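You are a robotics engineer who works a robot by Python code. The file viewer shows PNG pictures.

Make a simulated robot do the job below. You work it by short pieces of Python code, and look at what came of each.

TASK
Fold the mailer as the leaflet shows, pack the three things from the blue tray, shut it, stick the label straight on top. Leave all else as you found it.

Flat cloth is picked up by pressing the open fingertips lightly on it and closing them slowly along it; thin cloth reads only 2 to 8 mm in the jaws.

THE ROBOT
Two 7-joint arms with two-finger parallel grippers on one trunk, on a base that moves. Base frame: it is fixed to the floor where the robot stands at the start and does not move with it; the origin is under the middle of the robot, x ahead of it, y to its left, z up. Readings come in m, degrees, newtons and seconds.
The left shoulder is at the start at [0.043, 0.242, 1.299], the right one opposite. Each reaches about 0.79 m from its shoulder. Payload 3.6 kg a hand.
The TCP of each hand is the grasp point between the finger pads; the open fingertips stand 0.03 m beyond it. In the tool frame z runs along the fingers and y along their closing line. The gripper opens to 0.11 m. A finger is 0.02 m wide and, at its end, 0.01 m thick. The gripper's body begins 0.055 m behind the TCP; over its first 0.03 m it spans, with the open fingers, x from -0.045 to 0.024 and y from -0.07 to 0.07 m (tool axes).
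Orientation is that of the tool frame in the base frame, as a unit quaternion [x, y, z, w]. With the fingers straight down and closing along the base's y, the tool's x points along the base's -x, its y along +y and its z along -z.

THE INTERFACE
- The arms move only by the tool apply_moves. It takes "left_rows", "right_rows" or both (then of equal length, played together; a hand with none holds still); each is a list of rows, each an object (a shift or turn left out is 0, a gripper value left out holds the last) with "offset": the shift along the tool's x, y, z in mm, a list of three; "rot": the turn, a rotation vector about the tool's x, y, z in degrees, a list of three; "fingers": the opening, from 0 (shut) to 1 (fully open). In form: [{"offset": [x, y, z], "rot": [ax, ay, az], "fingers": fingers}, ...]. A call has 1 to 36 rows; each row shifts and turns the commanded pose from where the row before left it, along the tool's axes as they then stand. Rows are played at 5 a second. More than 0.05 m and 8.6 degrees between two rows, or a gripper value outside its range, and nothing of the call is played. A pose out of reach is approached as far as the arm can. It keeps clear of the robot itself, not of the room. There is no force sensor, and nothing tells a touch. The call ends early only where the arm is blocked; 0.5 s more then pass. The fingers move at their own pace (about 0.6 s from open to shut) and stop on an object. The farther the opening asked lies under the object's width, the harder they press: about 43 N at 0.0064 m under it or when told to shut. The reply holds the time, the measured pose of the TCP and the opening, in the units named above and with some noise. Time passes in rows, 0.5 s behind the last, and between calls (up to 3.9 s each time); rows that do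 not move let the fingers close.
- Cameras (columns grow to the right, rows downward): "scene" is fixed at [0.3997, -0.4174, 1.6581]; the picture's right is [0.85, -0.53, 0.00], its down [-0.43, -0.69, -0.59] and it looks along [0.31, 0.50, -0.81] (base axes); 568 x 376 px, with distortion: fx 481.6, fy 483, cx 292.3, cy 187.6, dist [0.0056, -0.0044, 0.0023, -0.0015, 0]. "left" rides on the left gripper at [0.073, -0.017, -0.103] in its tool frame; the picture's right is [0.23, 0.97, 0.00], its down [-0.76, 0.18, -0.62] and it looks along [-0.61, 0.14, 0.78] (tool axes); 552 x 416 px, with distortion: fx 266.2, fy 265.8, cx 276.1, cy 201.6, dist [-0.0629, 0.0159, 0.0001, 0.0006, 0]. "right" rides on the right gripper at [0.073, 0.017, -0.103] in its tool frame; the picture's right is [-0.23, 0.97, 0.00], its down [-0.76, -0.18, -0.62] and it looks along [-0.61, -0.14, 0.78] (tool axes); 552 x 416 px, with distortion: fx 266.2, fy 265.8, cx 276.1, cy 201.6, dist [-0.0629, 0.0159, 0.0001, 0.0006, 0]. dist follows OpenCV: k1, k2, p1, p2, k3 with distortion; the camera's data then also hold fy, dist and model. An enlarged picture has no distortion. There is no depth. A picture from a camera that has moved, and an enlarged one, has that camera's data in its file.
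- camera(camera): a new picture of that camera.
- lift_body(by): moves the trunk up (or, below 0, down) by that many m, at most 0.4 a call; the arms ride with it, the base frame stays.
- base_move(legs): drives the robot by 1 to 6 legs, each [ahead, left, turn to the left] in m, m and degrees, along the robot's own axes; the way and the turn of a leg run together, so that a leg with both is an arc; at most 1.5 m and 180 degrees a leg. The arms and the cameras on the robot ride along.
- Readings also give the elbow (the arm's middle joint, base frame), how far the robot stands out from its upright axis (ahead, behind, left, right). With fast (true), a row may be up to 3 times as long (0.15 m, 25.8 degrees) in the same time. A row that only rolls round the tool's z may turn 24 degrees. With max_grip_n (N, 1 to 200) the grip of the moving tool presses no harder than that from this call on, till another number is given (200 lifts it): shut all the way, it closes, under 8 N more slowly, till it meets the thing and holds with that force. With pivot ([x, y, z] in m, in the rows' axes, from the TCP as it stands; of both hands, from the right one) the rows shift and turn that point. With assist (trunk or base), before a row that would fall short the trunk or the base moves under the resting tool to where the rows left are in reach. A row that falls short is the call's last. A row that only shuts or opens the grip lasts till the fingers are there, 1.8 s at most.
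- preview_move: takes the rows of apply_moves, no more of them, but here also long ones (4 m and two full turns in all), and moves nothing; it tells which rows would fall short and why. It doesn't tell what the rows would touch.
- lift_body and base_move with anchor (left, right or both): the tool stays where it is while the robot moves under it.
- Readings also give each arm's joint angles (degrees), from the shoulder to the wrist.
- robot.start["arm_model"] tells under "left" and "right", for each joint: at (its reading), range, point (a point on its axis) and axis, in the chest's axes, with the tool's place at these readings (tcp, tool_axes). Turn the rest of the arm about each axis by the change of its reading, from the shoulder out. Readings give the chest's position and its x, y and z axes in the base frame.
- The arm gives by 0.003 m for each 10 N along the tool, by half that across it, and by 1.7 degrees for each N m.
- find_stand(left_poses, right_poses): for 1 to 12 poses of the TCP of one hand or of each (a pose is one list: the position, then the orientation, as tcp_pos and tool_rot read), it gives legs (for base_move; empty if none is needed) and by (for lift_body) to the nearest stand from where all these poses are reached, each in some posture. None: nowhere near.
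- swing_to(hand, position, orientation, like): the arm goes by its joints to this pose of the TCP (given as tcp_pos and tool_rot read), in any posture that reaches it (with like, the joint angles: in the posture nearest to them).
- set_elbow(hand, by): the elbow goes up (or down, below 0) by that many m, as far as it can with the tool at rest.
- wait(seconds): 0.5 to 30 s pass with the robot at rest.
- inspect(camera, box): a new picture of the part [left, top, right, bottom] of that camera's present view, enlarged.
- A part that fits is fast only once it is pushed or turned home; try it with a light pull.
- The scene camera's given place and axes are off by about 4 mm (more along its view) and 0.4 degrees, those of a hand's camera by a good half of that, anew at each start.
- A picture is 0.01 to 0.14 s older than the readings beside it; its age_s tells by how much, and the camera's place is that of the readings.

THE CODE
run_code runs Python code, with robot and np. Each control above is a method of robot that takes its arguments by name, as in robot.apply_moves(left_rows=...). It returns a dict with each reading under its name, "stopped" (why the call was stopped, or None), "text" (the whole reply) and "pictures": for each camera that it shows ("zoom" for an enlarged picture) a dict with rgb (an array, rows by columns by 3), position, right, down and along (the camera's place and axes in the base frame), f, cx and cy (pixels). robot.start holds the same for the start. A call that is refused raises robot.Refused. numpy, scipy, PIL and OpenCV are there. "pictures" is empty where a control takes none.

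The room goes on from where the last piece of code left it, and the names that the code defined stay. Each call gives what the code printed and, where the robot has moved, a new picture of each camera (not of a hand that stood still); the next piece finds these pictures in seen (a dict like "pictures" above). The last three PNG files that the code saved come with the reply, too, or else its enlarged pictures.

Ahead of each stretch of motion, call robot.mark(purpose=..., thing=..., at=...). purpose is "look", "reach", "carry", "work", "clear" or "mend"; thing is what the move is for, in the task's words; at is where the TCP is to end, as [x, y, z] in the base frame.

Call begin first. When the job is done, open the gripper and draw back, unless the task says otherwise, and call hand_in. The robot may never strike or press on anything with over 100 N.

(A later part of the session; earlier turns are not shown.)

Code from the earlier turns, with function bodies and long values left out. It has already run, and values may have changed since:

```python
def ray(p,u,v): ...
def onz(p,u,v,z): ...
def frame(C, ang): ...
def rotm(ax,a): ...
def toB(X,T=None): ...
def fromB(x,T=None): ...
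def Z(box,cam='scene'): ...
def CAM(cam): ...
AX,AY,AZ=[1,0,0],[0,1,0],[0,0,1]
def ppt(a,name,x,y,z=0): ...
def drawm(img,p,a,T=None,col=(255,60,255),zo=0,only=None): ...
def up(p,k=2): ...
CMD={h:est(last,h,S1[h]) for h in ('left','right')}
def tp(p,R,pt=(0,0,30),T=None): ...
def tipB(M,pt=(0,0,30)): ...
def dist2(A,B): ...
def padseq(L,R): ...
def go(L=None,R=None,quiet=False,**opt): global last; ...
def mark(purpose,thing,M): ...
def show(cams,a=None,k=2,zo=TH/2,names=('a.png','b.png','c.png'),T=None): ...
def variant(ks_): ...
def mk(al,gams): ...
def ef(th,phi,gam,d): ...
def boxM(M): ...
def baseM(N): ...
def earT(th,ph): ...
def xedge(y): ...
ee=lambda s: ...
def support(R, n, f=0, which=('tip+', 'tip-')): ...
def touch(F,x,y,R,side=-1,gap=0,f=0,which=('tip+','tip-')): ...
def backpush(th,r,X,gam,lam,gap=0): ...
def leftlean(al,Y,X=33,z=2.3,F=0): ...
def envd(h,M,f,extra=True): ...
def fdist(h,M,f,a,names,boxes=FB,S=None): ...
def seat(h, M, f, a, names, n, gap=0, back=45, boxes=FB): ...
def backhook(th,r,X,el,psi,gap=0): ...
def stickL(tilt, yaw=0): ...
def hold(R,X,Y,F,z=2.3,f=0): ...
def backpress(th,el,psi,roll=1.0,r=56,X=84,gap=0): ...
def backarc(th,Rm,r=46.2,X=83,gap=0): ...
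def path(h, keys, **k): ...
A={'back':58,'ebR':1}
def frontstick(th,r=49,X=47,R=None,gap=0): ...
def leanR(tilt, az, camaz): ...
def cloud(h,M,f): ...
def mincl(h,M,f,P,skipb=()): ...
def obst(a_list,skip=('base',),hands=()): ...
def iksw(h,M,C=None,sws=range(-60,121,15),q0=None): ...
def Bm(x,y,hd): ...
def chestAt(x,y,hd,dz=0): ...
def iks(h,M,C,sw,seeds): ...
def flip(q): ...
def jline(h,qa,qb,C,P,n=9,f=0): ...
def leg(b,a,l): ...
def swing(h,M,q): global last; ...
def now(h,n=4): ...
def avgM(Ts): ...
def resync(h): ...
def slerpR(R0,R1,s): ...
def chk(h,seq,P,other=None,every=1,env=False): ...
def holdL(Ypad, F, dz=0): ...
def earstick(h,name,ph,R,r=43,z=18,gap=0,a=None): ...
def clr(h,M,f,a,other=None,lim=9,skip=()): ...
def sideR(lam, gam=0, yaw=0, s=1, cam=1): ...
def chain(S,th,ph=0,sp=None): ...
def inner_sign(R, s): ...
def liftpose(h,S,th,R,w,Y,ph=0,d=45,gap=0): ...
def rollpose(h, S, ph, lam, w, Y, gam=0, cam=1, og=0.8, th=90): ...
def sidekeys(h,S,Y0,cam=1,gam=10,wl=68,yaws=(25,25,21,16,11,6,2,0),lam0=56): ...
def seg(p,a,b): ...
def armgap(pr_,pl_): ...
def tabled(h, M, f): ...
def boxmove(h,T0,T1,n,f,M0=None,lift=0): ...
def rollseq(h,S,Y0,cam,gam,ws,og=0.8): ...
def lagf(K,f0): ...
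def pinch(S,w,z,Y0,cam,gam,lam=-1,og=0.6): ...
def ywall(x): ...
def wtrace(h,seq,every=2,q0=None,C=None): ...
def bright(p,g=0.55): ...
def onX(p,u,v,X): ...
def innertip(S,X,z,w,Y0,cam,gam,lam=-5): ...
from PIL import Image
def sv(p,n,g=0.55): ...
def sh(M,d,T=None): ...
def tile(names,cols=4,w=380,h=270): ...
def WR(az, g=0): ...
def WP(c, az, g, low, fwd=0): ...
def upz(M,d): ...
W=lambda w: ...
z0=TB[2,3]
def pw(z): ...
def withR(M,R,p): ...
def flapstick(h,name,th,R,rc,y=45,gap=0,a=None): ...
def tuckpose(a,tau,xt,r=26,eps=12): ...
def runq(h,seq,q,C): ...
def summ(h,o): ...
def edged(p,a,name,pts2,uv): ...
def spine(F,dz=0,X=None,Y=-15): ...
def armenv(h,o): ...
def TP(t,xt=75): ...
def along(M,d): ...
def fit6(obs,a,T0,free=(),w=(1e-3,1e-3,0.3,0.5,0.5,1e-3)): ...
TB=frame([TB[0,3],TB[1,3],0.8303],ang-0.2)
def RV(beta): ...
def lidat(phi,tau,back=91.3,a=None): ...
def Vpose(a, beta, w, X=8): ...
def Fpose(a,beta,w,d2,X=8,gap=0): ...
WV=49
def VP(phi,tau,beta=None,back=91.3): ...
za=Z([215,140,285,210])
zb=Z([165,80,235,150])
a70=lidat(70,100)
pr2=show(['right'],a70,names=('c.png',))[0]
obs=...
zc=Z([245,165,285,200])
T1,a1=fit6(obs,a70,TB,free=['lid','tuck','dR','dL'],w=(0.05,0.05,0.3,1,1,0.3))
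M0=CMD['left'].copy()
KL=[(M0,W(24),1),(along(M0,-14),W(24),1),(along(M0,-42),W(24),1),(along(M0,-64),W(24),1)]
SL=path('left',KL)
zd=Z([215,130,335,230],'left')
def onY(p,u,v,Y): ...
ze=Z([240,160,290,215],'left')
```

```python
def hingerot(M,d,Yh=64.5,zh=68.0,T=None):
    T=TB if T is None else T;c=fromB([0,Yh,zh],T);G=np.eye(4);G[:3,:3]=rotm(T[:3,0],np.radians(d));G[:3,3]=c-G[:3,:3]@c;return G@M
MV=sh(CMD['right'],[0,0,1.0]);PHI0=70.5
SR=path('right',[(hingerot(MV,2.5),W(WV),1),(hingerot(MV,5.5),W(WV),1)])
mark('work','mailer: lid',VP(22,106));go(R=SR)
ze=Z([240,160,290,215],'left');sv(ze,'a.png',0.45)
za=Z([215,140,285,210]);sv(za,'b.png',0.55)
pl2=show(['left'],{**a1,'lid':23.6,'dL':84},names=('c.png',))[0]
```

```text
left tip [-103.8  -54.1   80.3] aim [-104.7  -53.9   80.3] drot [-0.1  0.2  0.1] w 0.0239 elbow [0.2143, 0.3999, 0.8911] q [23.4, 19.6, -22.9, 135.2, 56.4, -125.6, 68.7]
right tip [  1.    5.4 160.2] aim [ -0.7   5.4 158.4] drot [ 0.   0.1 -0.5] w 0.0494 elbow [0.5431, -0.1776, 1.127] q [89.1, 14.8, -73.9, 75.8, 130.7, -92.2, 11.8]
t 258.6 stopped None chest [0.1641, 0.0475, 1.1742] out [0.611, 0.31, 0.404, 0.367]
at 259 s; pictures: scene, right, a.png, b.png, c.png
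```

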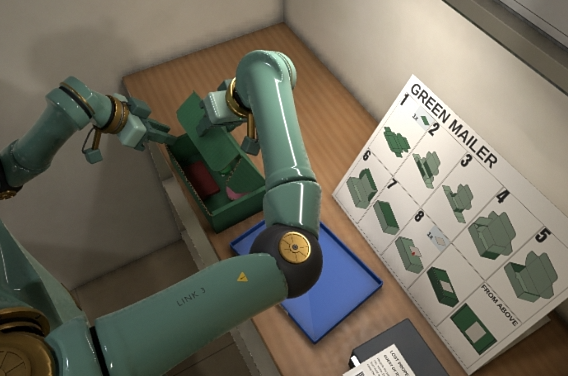

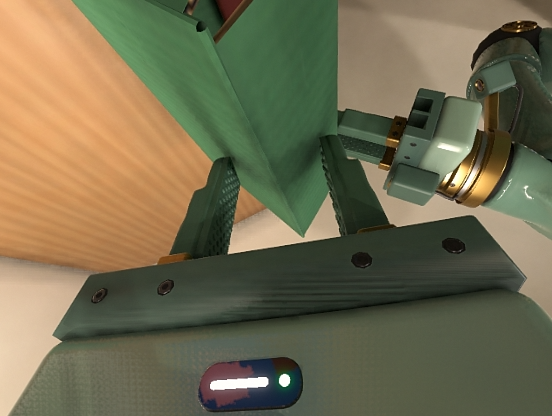

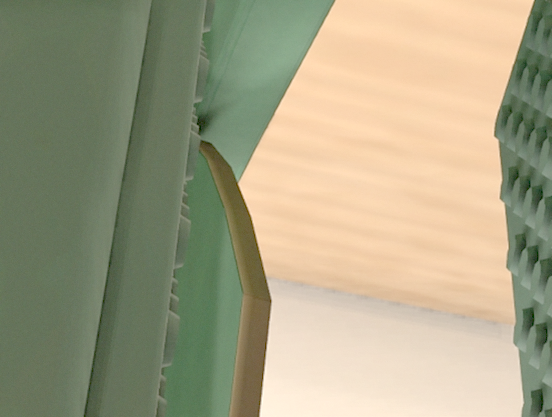

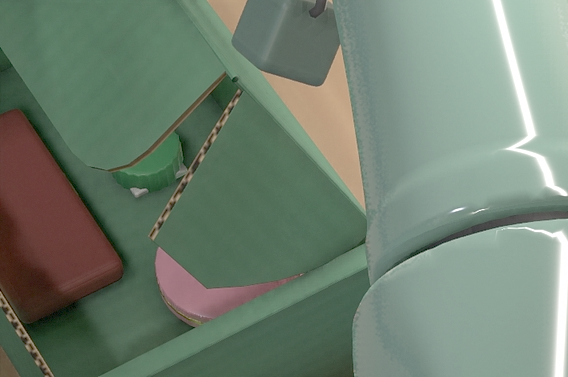

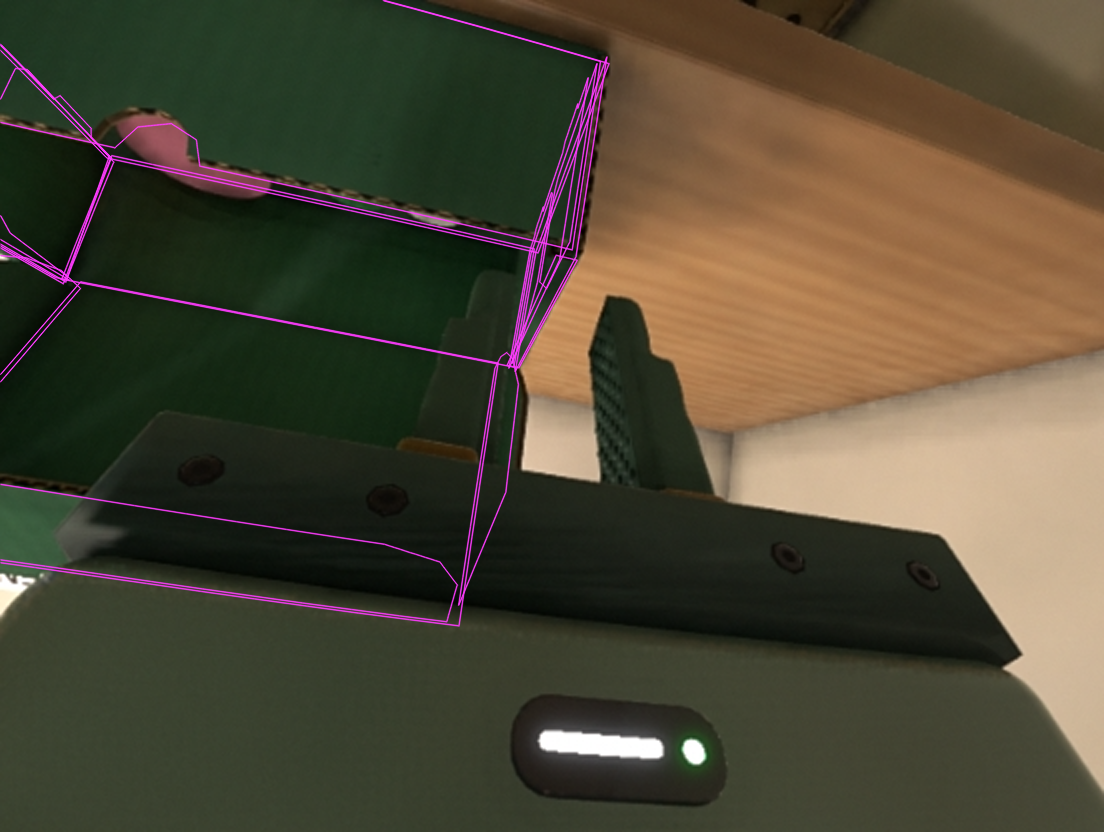

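```python
def VM(d,w,Yh=64.5):
    M=hingerot(MV,d,Yh);M=M.copy();M[:3,3]+=M[:3,1]*(-(WV-w)/2)/1000;return M
RLw=leanR(42,186,276);Rn=CMD['left'][:3,:3]
KL=[(sh(CMD['left'],[-24,-2,4]),W(24),1),(tp([-152,-54,90],slerpR(Rn,RLw,0.1)),0,1),(tp([-165,-25,112],RLw),0,7)]
SL=path('left',KL)
ds=[5.5,5.5,9,14,19.5,25,29.5,32.5];ws=[49,49,49,45,45,41,41,41]
KR=[(VM(d,w),W(w)) for d,w in zip(ds,ws)]
SR=path('right',lagf(KR,W(49)));print(len(SL),len(SR))
Lp,Rp=padseq(SL,SR)
print([mincl('left',l[0],l[1],obst([lidat(PHI0-ds[min(i,7)],98)]))[0] for i,l in enumerate(Lp)])
chk('left',SL,obst([lidat(65,94)]),env=True);wtrace('left',SL,4);wtrace('right',SR,4)
mark('work','mailer: lid',VP(22,106));go(L=SL,R=SR)
pics=show(['scene','left','right'],{**lidat(38,104),'dL':88,'dR':88})
```

```text
9 9
[9.8, 37.9, 42.6, 41.6, 42.5, 44.5, 48.8, 51.9, 53.8]
left 0:9.8tip-/z78/e255 1:37.9tip-/z83/e216 2:44.1tip-/z87/e185 3:45.7tip-/z91/e156 4:46.2tip-/z95/e129 5:46.8tip-/z99/e104 6:47.4tip-/z101/e81 7:47.6tip-/z104/e61 8:47.6tip-/z105/e45
0 [  23.   23.  -19.  135.   60. -123.   66.] wall w/e/g [268. 157. 257.] elb [0.21 0.42 0.89]  
4 [  36.   31.   -8.  117.  105. -132.   75.] wall w/e/g [157. 104. 159.] elb [0.25 0.47 0.94]  
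8 [  50.   33.  -16.   86.  135. -134.   75.] wall w/e/g [77. 84. 76.] elb [0.29 0.49 0.99]  
0 [ 89.  14. -74.  75. 131. -93.  11.] wall w/e/g [478. 206. 476.] elb [ 0.54 -0.17  1.12]  
4 [ 88.  18. -77.  92. 112. -84.  17.] wall w/e/g [477. 183. 475.] elb [ 0.54 -0.2   1.12]  
8 [ 87.  20. -81. 104.  93. -80.  25.] wall w/e/g [477. 174. 475.] elb [ 0.54 -0.21  1.11]  
left tip [-164.5  -24.9  113.4] aim [-165.  -25.  112.] drot [-0.1 -0.2 -0.4] w 0.0 elbow [0.2931, 0.4959, 0.9935] q [50.7, 34.8, -17.8, 86.5, 135.1, -132.1, 73.6]
right tip [ -1.  -23.2 124.9] aim [ -0.7 -25.2 122.3] drot [ 0.1  0.1 -0.1] w 0.0393 elbow [0.5375, -0.2022, 1.1114] q [86.7, 20.3, -80.5, 104.2, 92.9, -80.5, 25.2]
t 261.1 stopped None chest [0.1661, 0.0495, 1.1729] out [0.587, 0.31, 0.484, 0.381]
at 261 s; pictures: scene, right, left, a.png, b.png, c.png
```

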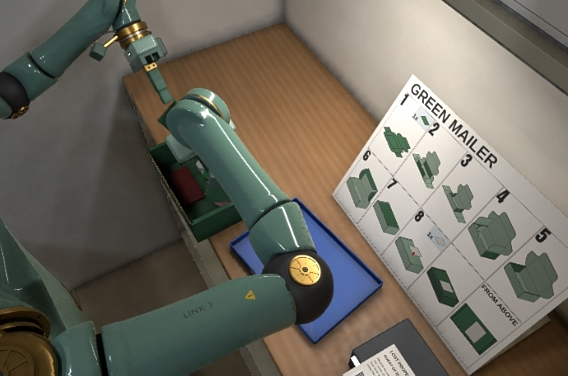

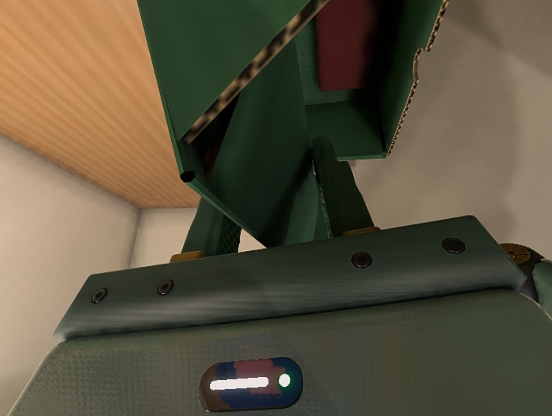

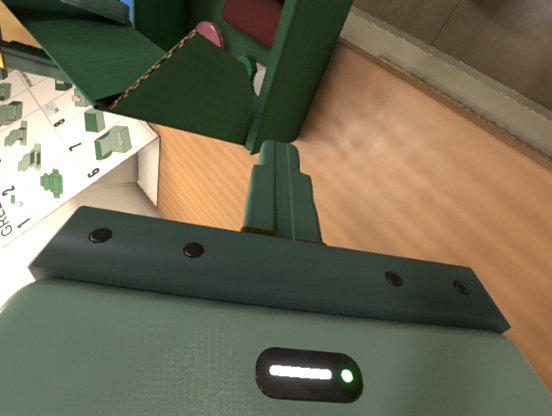

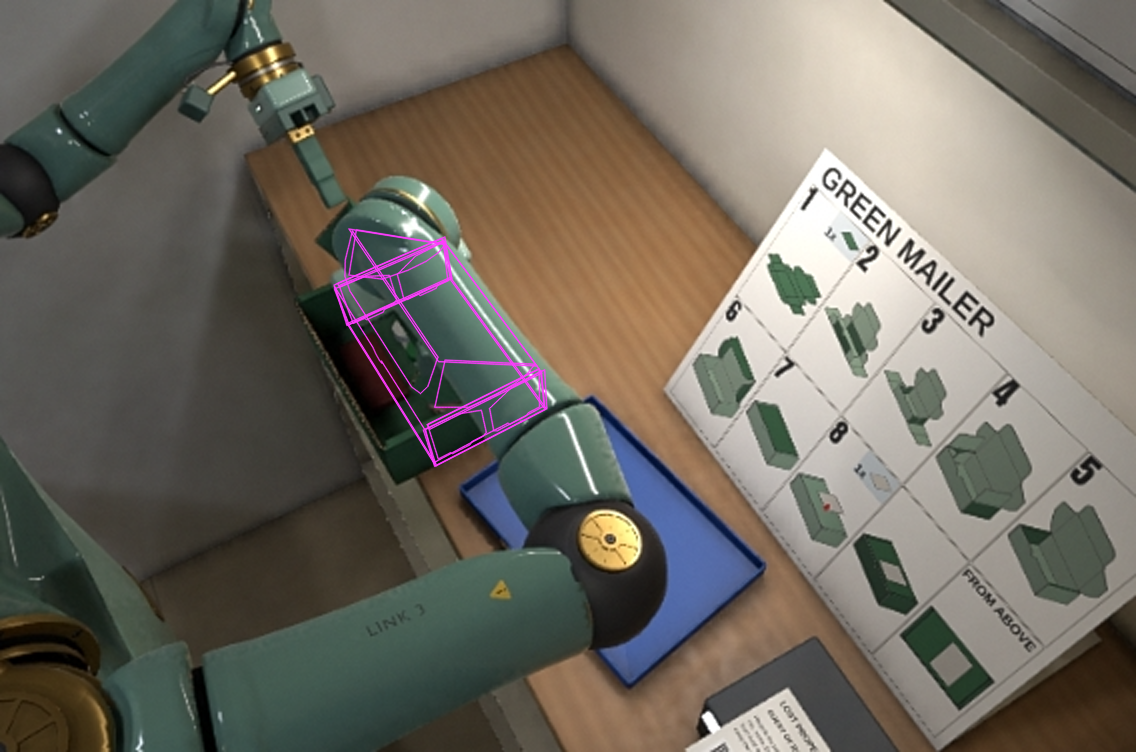

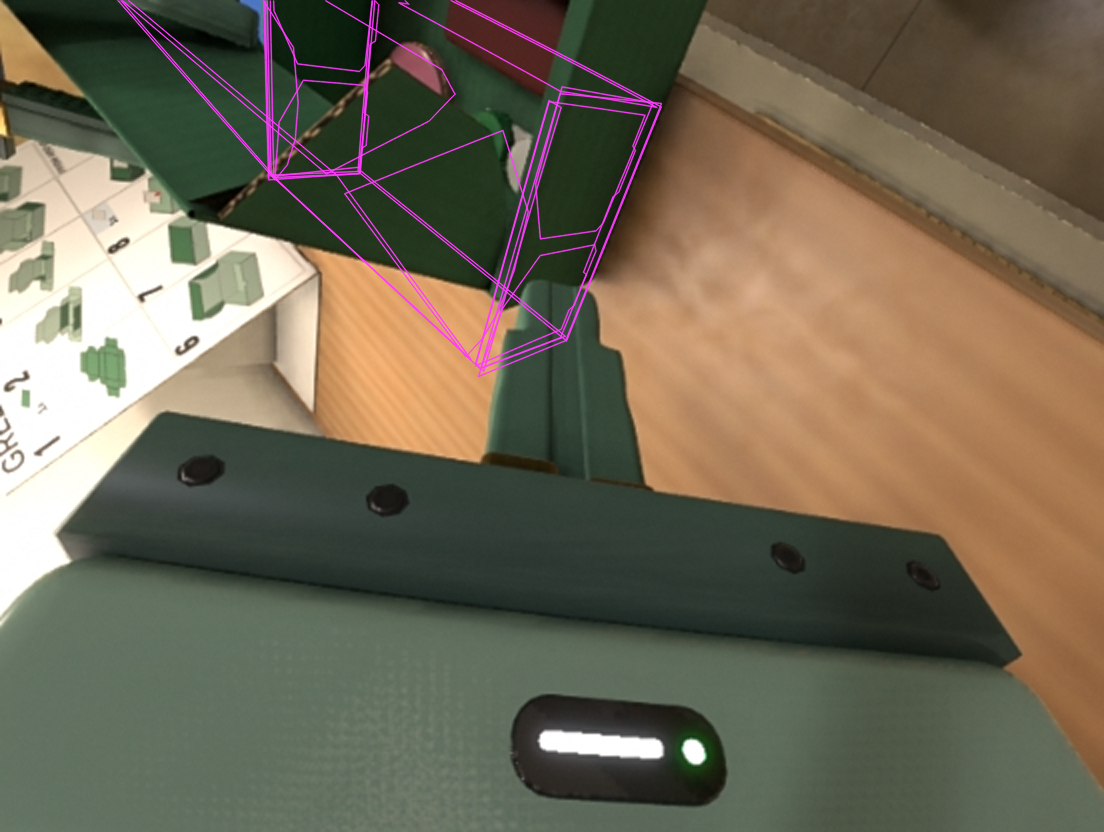

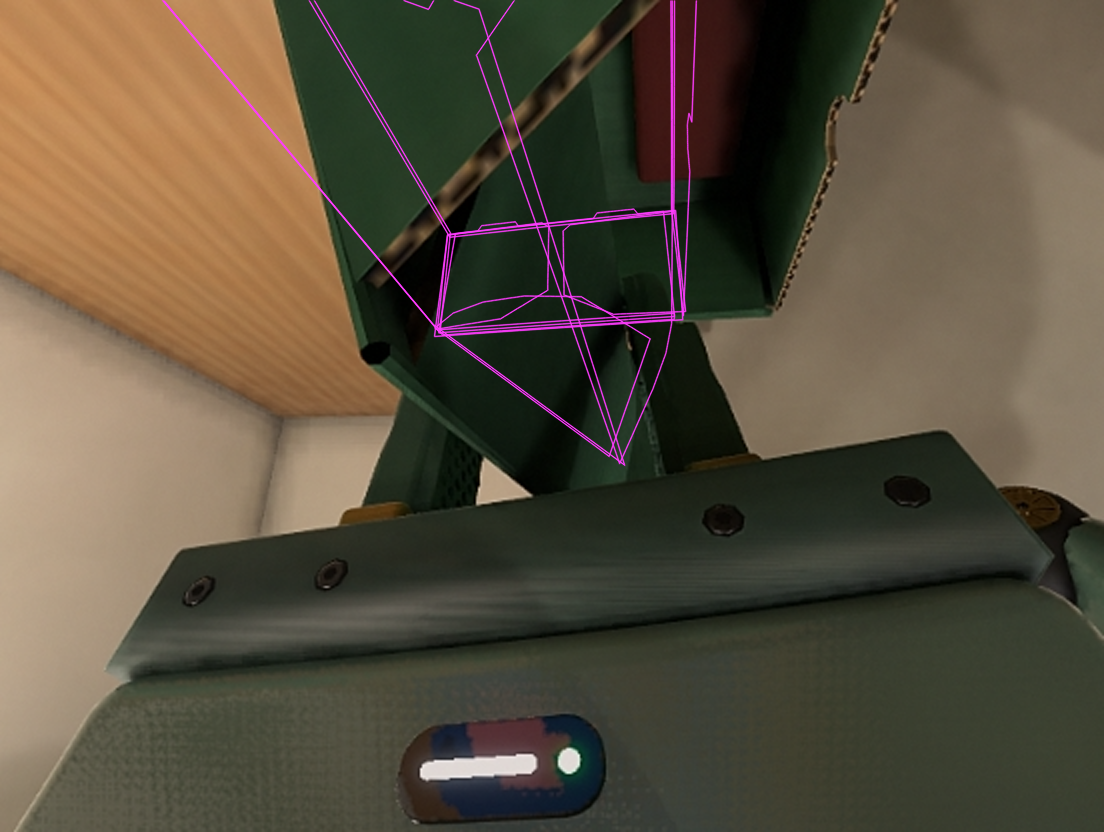

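```python
ps2,pl2,pr2=pics
sv(pl2,'a.png',0.55);sv(pr2,'b.png',0.55)
zs=Z([140,90,280,250]);sv(zs,'c.png',0.55)
```

```text
at 261 s; pictures: a.png, b.png, c.png
```

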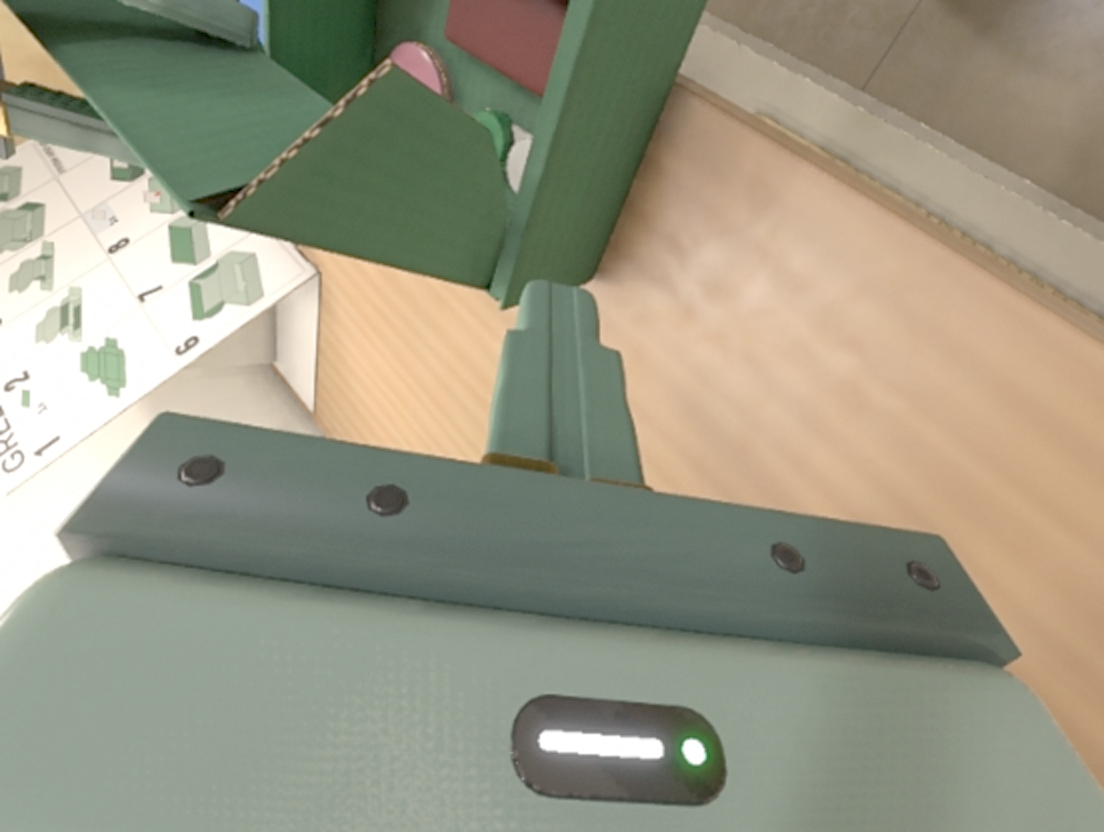

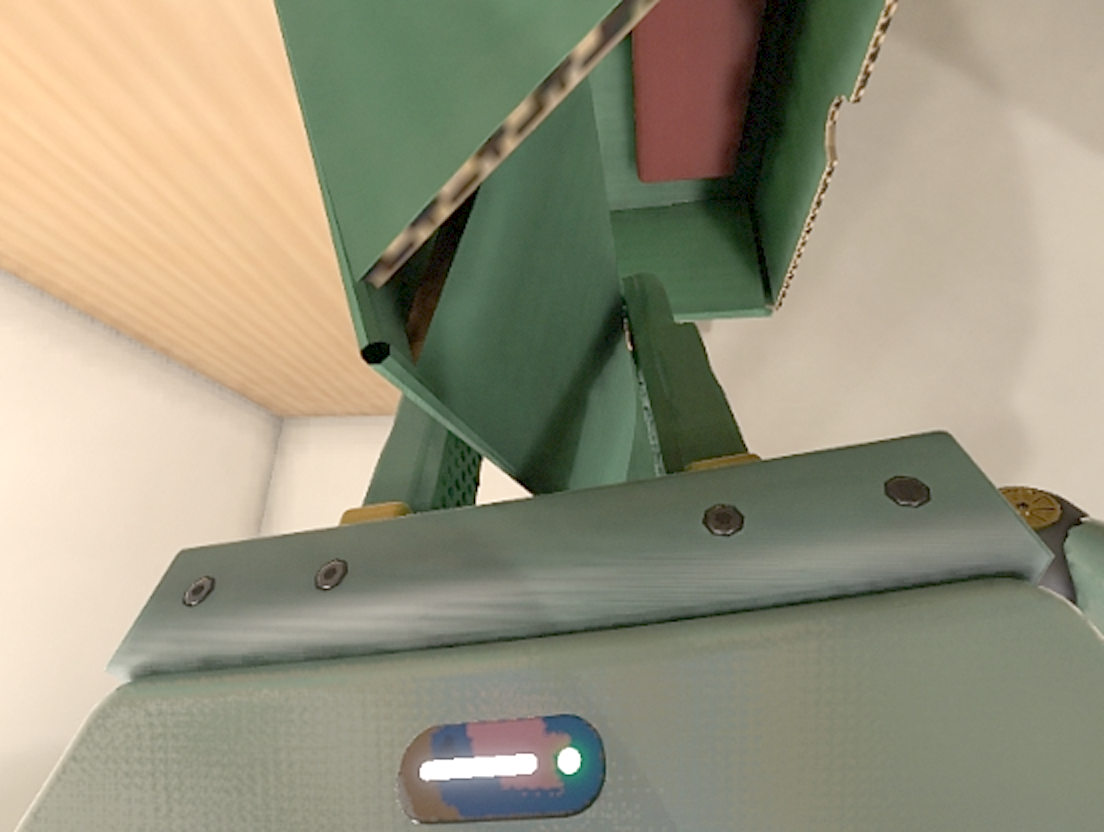

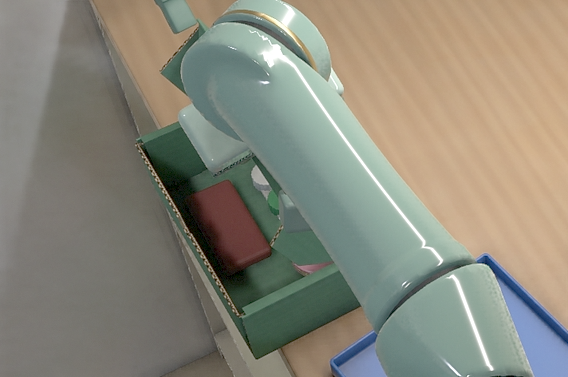

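```python
T0=TB.copy();T0[:3,3]+=TB[:3,:3]@np.array([0,-0.04,0])
obs=[(pr2,375,352,'lid',97,124.5,0),(pr2,372,280,'dR',0,117,0),(pr2,778,308,'front',-105,-65.5,0),(pr2,855,99,'front',10,-65.5,0),(pr2,832,163,'front',-10,-65.5,0),(pl2,192,212,'lid',-97,124.5,0),(pl2,390,64,'dL',-57,97,0),(pl2,488,130,'dL',-57,55,0),(pl2,597,279,'oL',0,64.5,-1),(pl2,502,309,'oL',-68,64.5,-0.5),(zs,256,359,'oR',0,-64.5,-1),(zs,136,145,'front',-105,-65.5,0),(zs,240,316,'front',105,-65.5,0),(zs,271,247,'dR',57,97,0),(zs,161,70,'dL',-57,97,0)]
T1,a1=fit6(obs,{**lidat(62,140),'dL':82,'dR':85},T0,free=['back','lid','dR','dL','front'],w=(1e-3,1e-3,0.1,0.1,0.1,1e-3))
TB=T1;Mr=now('right');print(TB[:3,3],tipB(Mr),[(t,round(fdist('right',Mr,W(39.3),{**a1,'tuck':t},['tuck']),1)) for t in (120,125,130,135,140,145,150)],fdist('right',Mr,W(39.3),a1,['lid']))
print([fromB([x,y,0]).round(3) for x,y in [(108,-65),(-108,-65),(108,65),(-108,65)]])
zc=Z([215,50,305,160],'left');sv(zc,'a.png',0.5)
Image.fromarray(drawm(bright(pl2,0.55).copy(),pl2,{**a1,'tuck':138},zo=0)).save('b.png')
Image.fromarray(drawm(bright(pr2,0.55).copy(),pr2,{**a1,'tuck':138},zo=0)).save('c.png')
```

```text
d [-1.73 -2.18  0.22  0.81  0.2  -0.05] {'back': 90.0, 'lid': 23.1, 'dR': 80.1, 'dL': 81.4, 'front': 88.0} res [-1.1  0.2 -2.5  0.4 -0.7  0.7 -1.6  1.5 -0.5 -1.7 -0.5  0.5  1.5 -1.1
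  1.5 -0.2 -1.1  1.  -0.8 -0.7 -0.6  0.7 -0.8 -0.7 -2.3  0.9  0.1 -0.1
 -1.3  1.8]
[0.5587 0.1929 0.8301] [ -0.1619  19.7769 124.1232] [(120, np.float64(-6.2)), (125, np.float64(-4.3)), (130, np.float64(-5.7)), (135, np.float64(-5.4)), (140, np.float64(-2.8)), (145, np.float64(1.9)), (150, np.float64(6.8))] -1.1929221721508134
[array([0.494, 0.085, 0.829]), array([0.493, 0.301, 0.83 ]), array([0.624, 0.085, 0.831]), array([0.623, 0.301, 0.831])]
at 261 s; pictures: a.png, b.png, c.png
```

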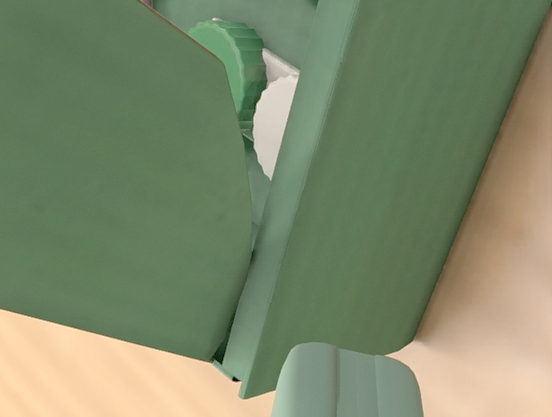

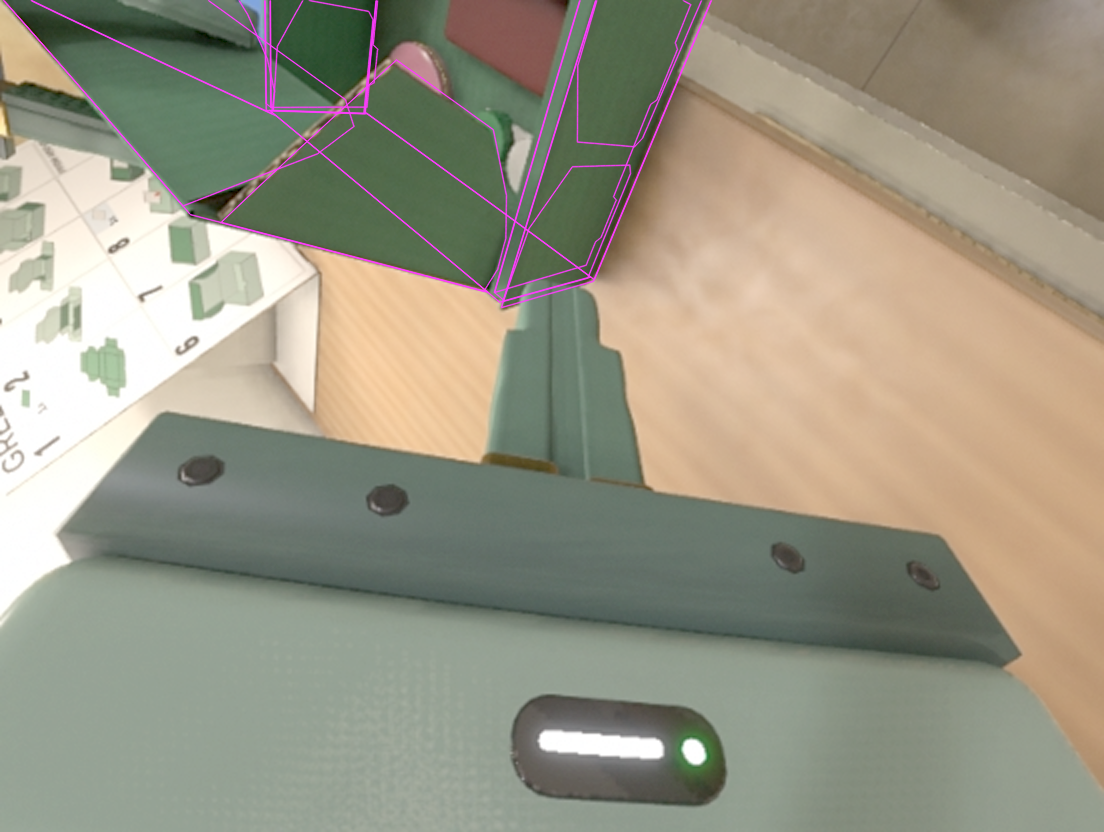

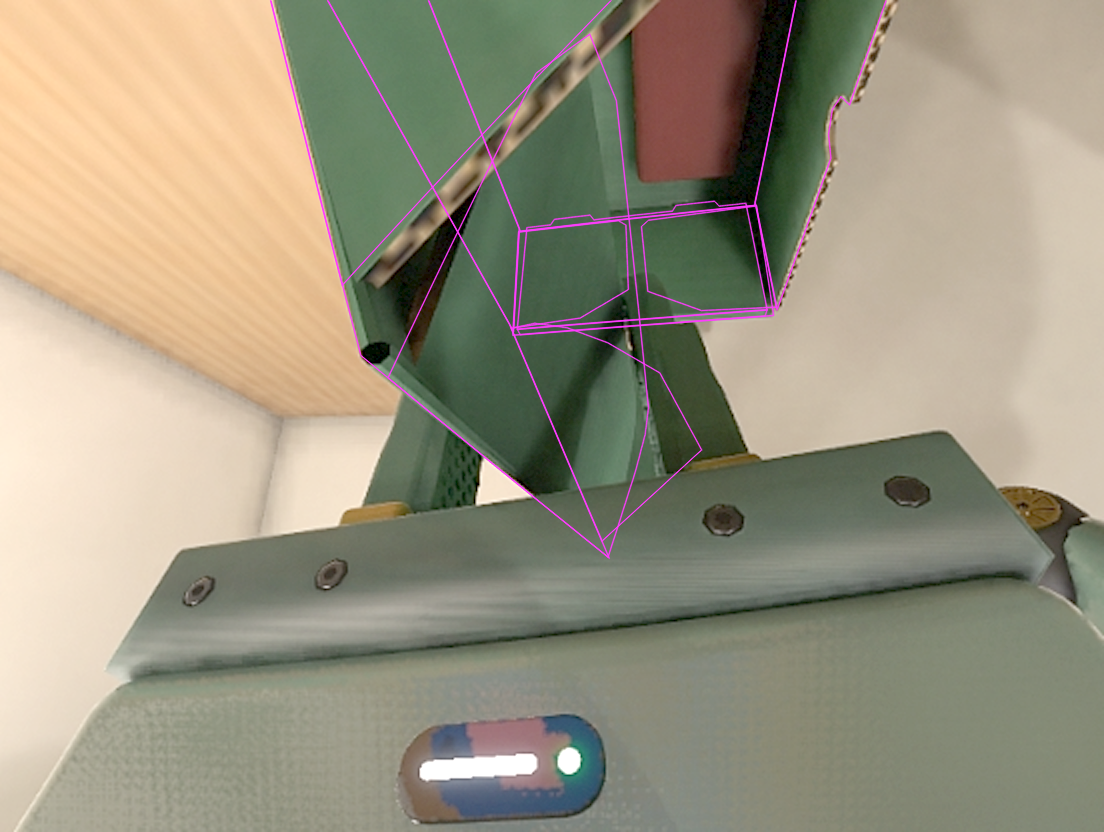

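```python
ang=np.degrees(np.arctan2(TB[1,1],TB[0,1]));TB=frame([TB[0,3]+0.001,TB[1,3],0.8303],ang);TBo=TB.copy()
A.update(back=90.3,lid=22.8,dR=80.5,dL=81.0,tuck=143.0,front=88.0)
def rollz(R,d): return R@rotm(AZ,np.radians(d))
RF=lambda: rollz(leanR(45,180,270),-12)
WF=60
def forkpose(a,w=WF,Xu=None,dz=0,xo=-4):
    # upper finger's tip edge on the lid's corner; Xu: its place along the corner
    K=ppt(a,'lid',0,124.5);R=RF();Rb=TB[:3,:3].T@R
    if Xu is None: Xu=-96.8-(Rb@np.array([10-xo,WF,0]))[0]
    return tp([Xu,K[1],K[2]+1.15+1.0+dz],R,(xo,-w/2,30))
TB=frame([0.602,TBo[1,3],0.8303],ang)
MF=forkpose(A);print(tipB(MF),clr('left',MF,W(WF),{**A,'dL':90},lim=10))
Mr=CMD['right'].copy();Mr1=Mr.copy();Mr1[0,3]+=0.602-TBo[0,3]
SR=path('right',[(upz(Mr,1.2),W(41),1),(upz(Mr1,1.2),W(41),4)])
Mpre=along(MF,-32);Rn=CMD['left'][:3,:3]
SL=path('left',[(tp([-150,-8,160],slerpR(Rn,MF[:3,:3],0.6)),W(WF),3),(Mpre,W(WF),2)])
chk('left',SL+[(MF,W(WF))],obst([A]),other=('right',Mr1,W(41)),env=True)
arc=[(forkpose(lidat(p,78,90.3)),W(WF)) for p in range(67,3,-7)]
wtrace('left',SL+arc,3);wtrace('right',SR,4)
```

```text
[-77.5205   4.6585 163.6553] {'tip+|tuck': 6.6, 'tip+|dL': -0.2, 'tip-|lid': 1.1, 'tip-|tuck': 1.0}
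left 0:31.1tip-/z102/e44 1:31.4tip-/z117/e46 2:27.2tip-/z132/e50 3:18.5tip-/z145/e67 4:21.6tip+/z157/e95 5:-3.3tip+/z135/e118
0 [  54.   35.  -20.   85.  138. -132.   77.] wall w/e/g [77. 73. 75.] elb [0.3 0.5 1. ]  
3 [  64.   33.  -27.   81.  143. -132.   86.] wall w/e/g [101.  79.  98.] elb [0.34 0.49 1.04]  
6 [  60.   29.  -28.   87.  137. -127.   90.] wall w/e/g [153.  99. 150.] elb [0.34 0.47 1.01]  
9 [  51.   32.  -25.   96.  134. -125.   89.] wall w/e/g [154.  91. 151.] elb [0.3  0.48 0.98]  
12 [  42.   32.  -22.  100.  130. -123.   85.] wall w/e/g [155.  96. 152.] elb [0.28 0.48 0.96]  
14 [  38.   30.  -20.   99.  126. -122.   81.] wall w/e/g [155. 106. 152.] elb [0.26 0.47 0.94]  
0 [ 87.  20. -81. 105.  93. -81.  26.] wall w/e/g [477. 174. 475.] elb [ 0.54 -0.21  1.11]  
4 [ 86.  19. -79.  96.  96. -80.  16.] wall w/e/g [477. 179. 475.] elb [ 0.54 -0.2   1.11]
at 261 s; pictures: none, as the robot has not moved
```

```python
ps=show(['scene','left','right'],A,T=TBo)
```

```text
at 261 s; pictures: a.png, b.png, c.png
```

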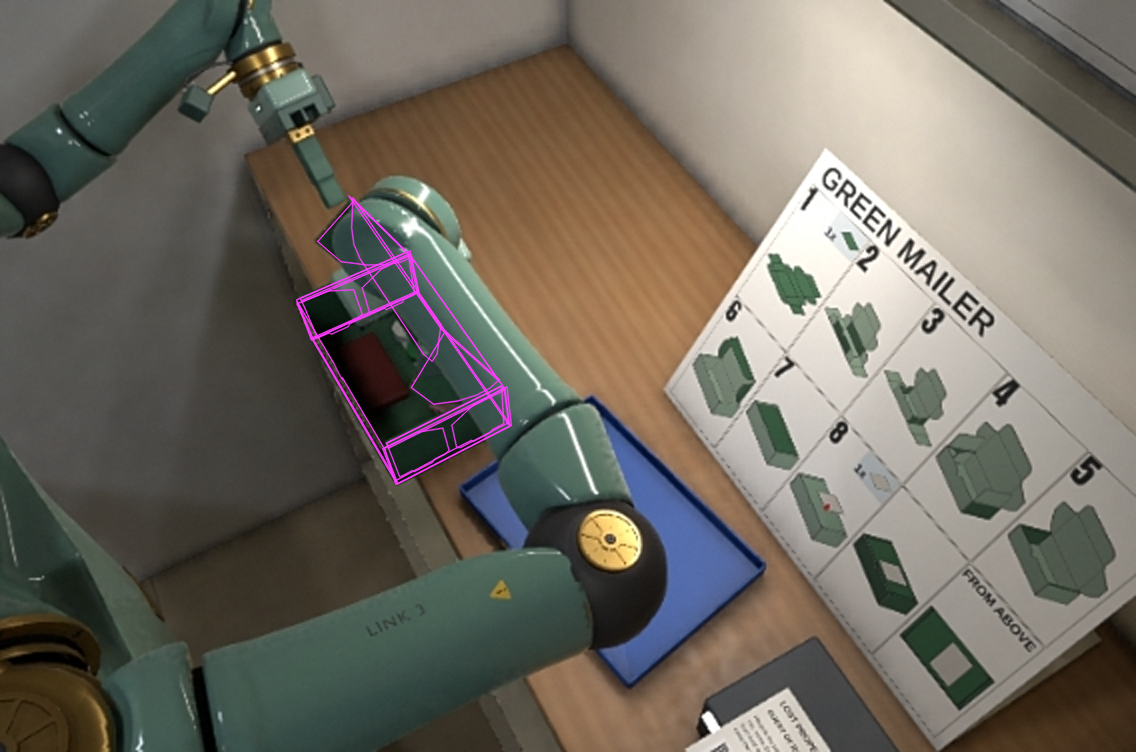

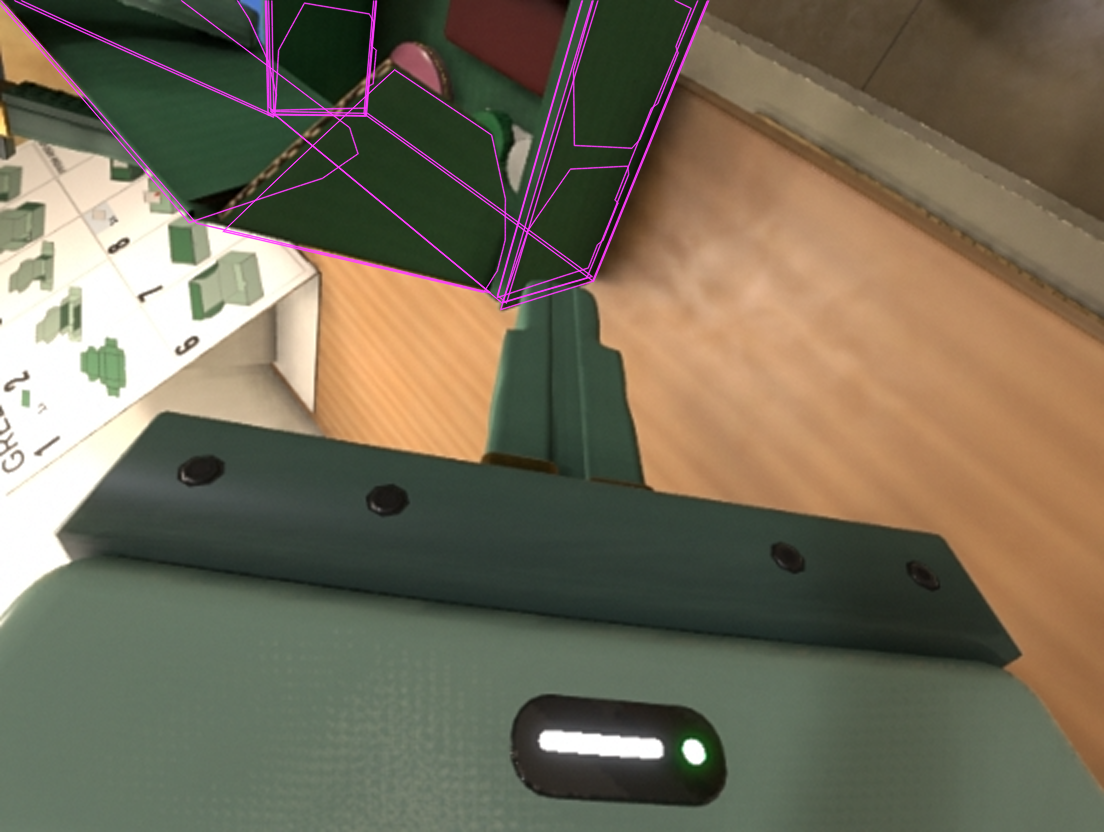

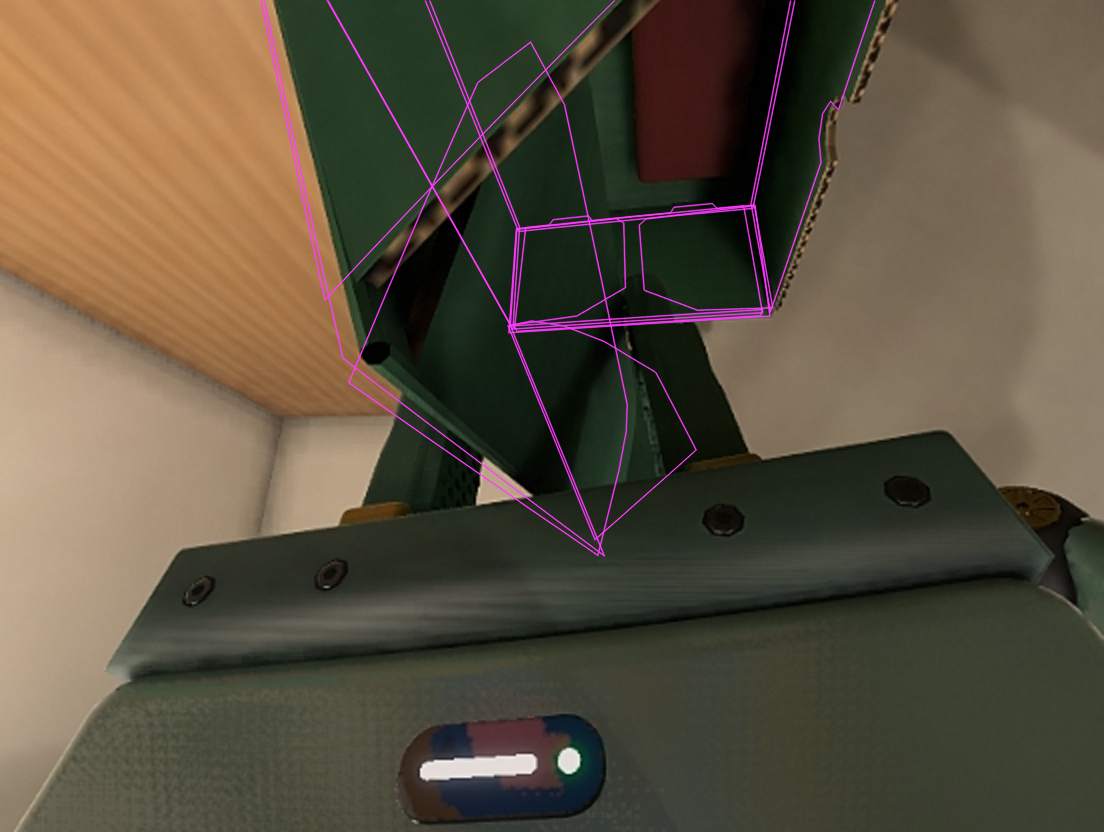

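```python
p=Z([335,150,495,330]);sv(p,'a.png',0.8)
p=CAM('left');sv(up(p,2),'b.png',0.55)
p=CAM('right');sv(up(p,2),'c.png',0.55)
```

```text
at 261 s; pictures: a.png, b.png, c.png
```

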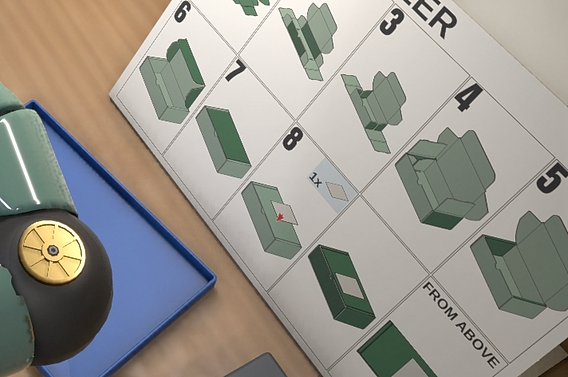

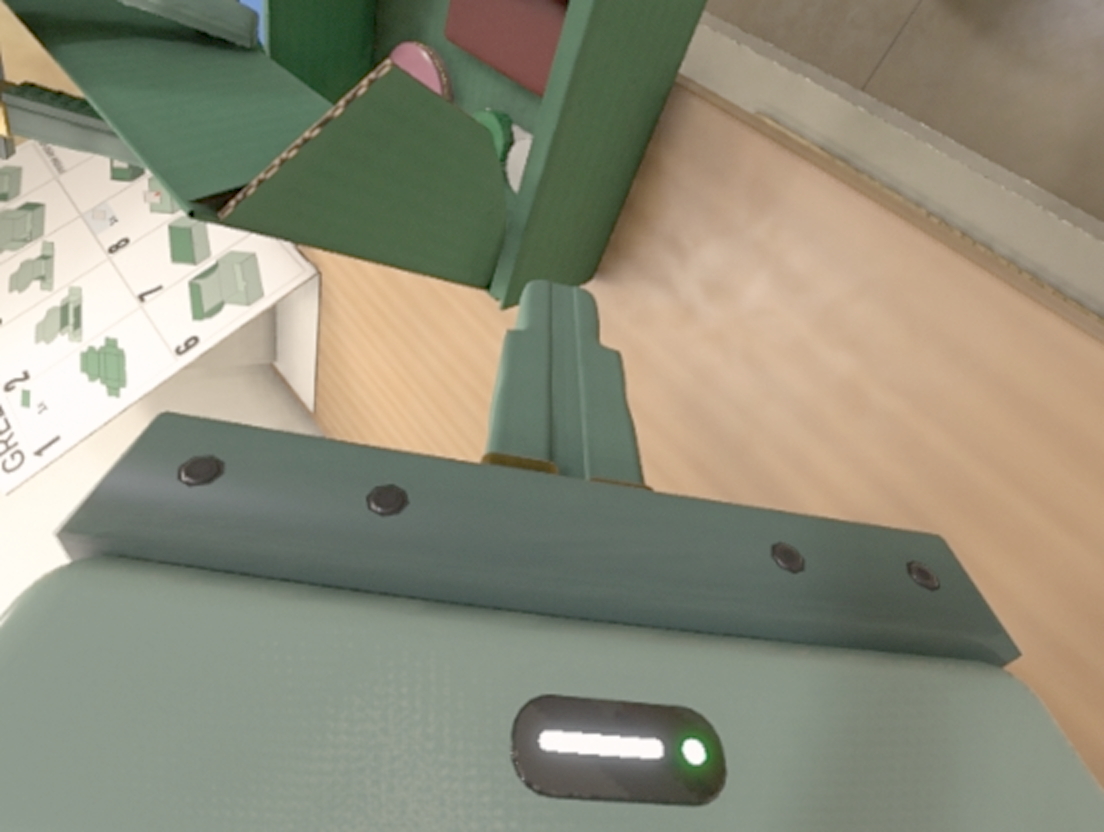

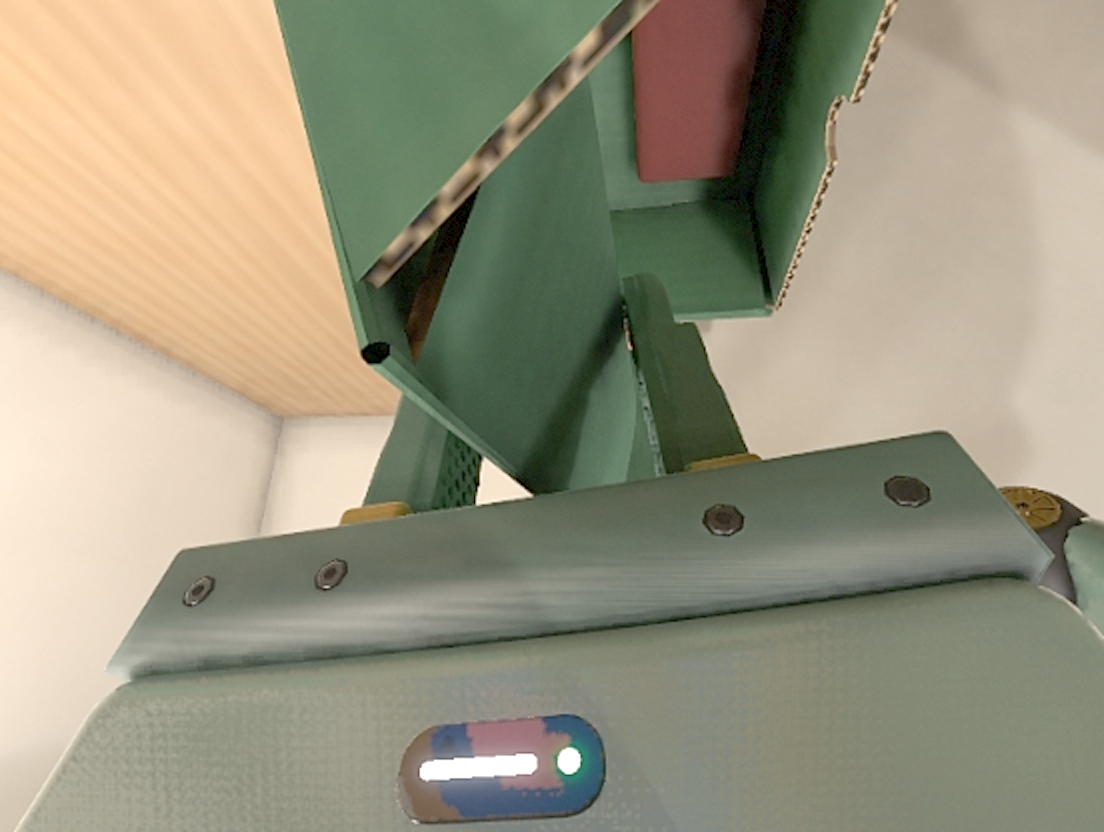

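```python
print('R now',toB(CMD['right'][:3,3]+CMD['right'][:3,2]*0.03,TBo).round(1), (TBo[:3,:3].T@CMD['right'][:3,:3]).round(2))
for M,f in SR: print('R',toB(M[:3,3]+M[:3,2]*0.03,TBo).round(1),round(f*110,1),np.round(dist2(CMD['right'],M),1))
for M,f in SL: print('L',tipB(M).round(1),round(f*110,1),np.round(dist2(CMD['left'],M),1))
print('MF',tipB(MF).round(1),(TB[:3,:3].T@MF[:3,:3]).round(2))
print(toB(now('right')[:3,3]+now('right')[:3,2]*0.03,TBo).round(1), tipB(now('left')).round(1))
```

```text
R now [  1.   16.  122.3] [[ 0.87  0.   -0.5 ]
 [ 0.07 -0.99  0.13]
 [-0.49 -0.15 -0.86]]
R [  1.   16.  123.5] 41.0 [1.2 0. ]
R [  1.1  19.1 123.5] 41.0 [3.3 0. ]
R [  1.1  27.7 123.5] 41.0 [11.7  0. ]
R [  1.2  41.  123.5] 41.0 [25.  0.]
R [  1.3  58.3 123.5] 41.0 [42.3  0. ]
L [-161.8  -20.2  129.1] 60.0 [18.2  1.8]
L [-157.1  -14.2  145.1] 60.0 [35.7  3.7]
L [-150.   -8.  160.] 60.0 [52.8  5.5]
L [-131.3   -1.7  173.7] 60.0 [73.2  7.3]
L [-100.1    4.7  186.3] 60.0 [101.5   9.2]
MF [-77.5   4.7 163.7] [[ 0.15 -0.69  0.71]
 [-0.98 -0.21 -0.  ]
 [ 0.15 -0.69 -0.71]]
[  0.3  17.  124.2] [-162.4  -26.7  114.1]
at 261 s; pictures: none, as the robot has not moved
```

```python
mark('mend','mailer',SR[-1][0])
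r=go(SL,SR)
ps=show(['scene','left','right'],A)
```

```text
left tip [-100.4    2.7  188.6] aim [-100.1    4.7  186.3] drot [-0.2  0.2 -0.2] w 0.0598 elbow [0.3506, 0.4762, 1.0409] q [66.1, 29.9, -28.8, 80.8, 142.4, -131.7, 90.7]
right tip [  1.8  14.7 126.6] aim [  1.   16.  123.5] drot [ 0.  -0.6 -0.1] w 0.0444 elbow [0.5388, -0.1983, 1.1111] q [86.9, 19.2, -78.9, 95.3, 96.5, -80.2, 16.5]
t 263.1 stopped None chest [0.1638, 0.0494, 1.1739] out [0.617, 0.31, 0.46, 0.381]
at 263 s; pictures: scene, right, left, a.png, b.png, c.png
```

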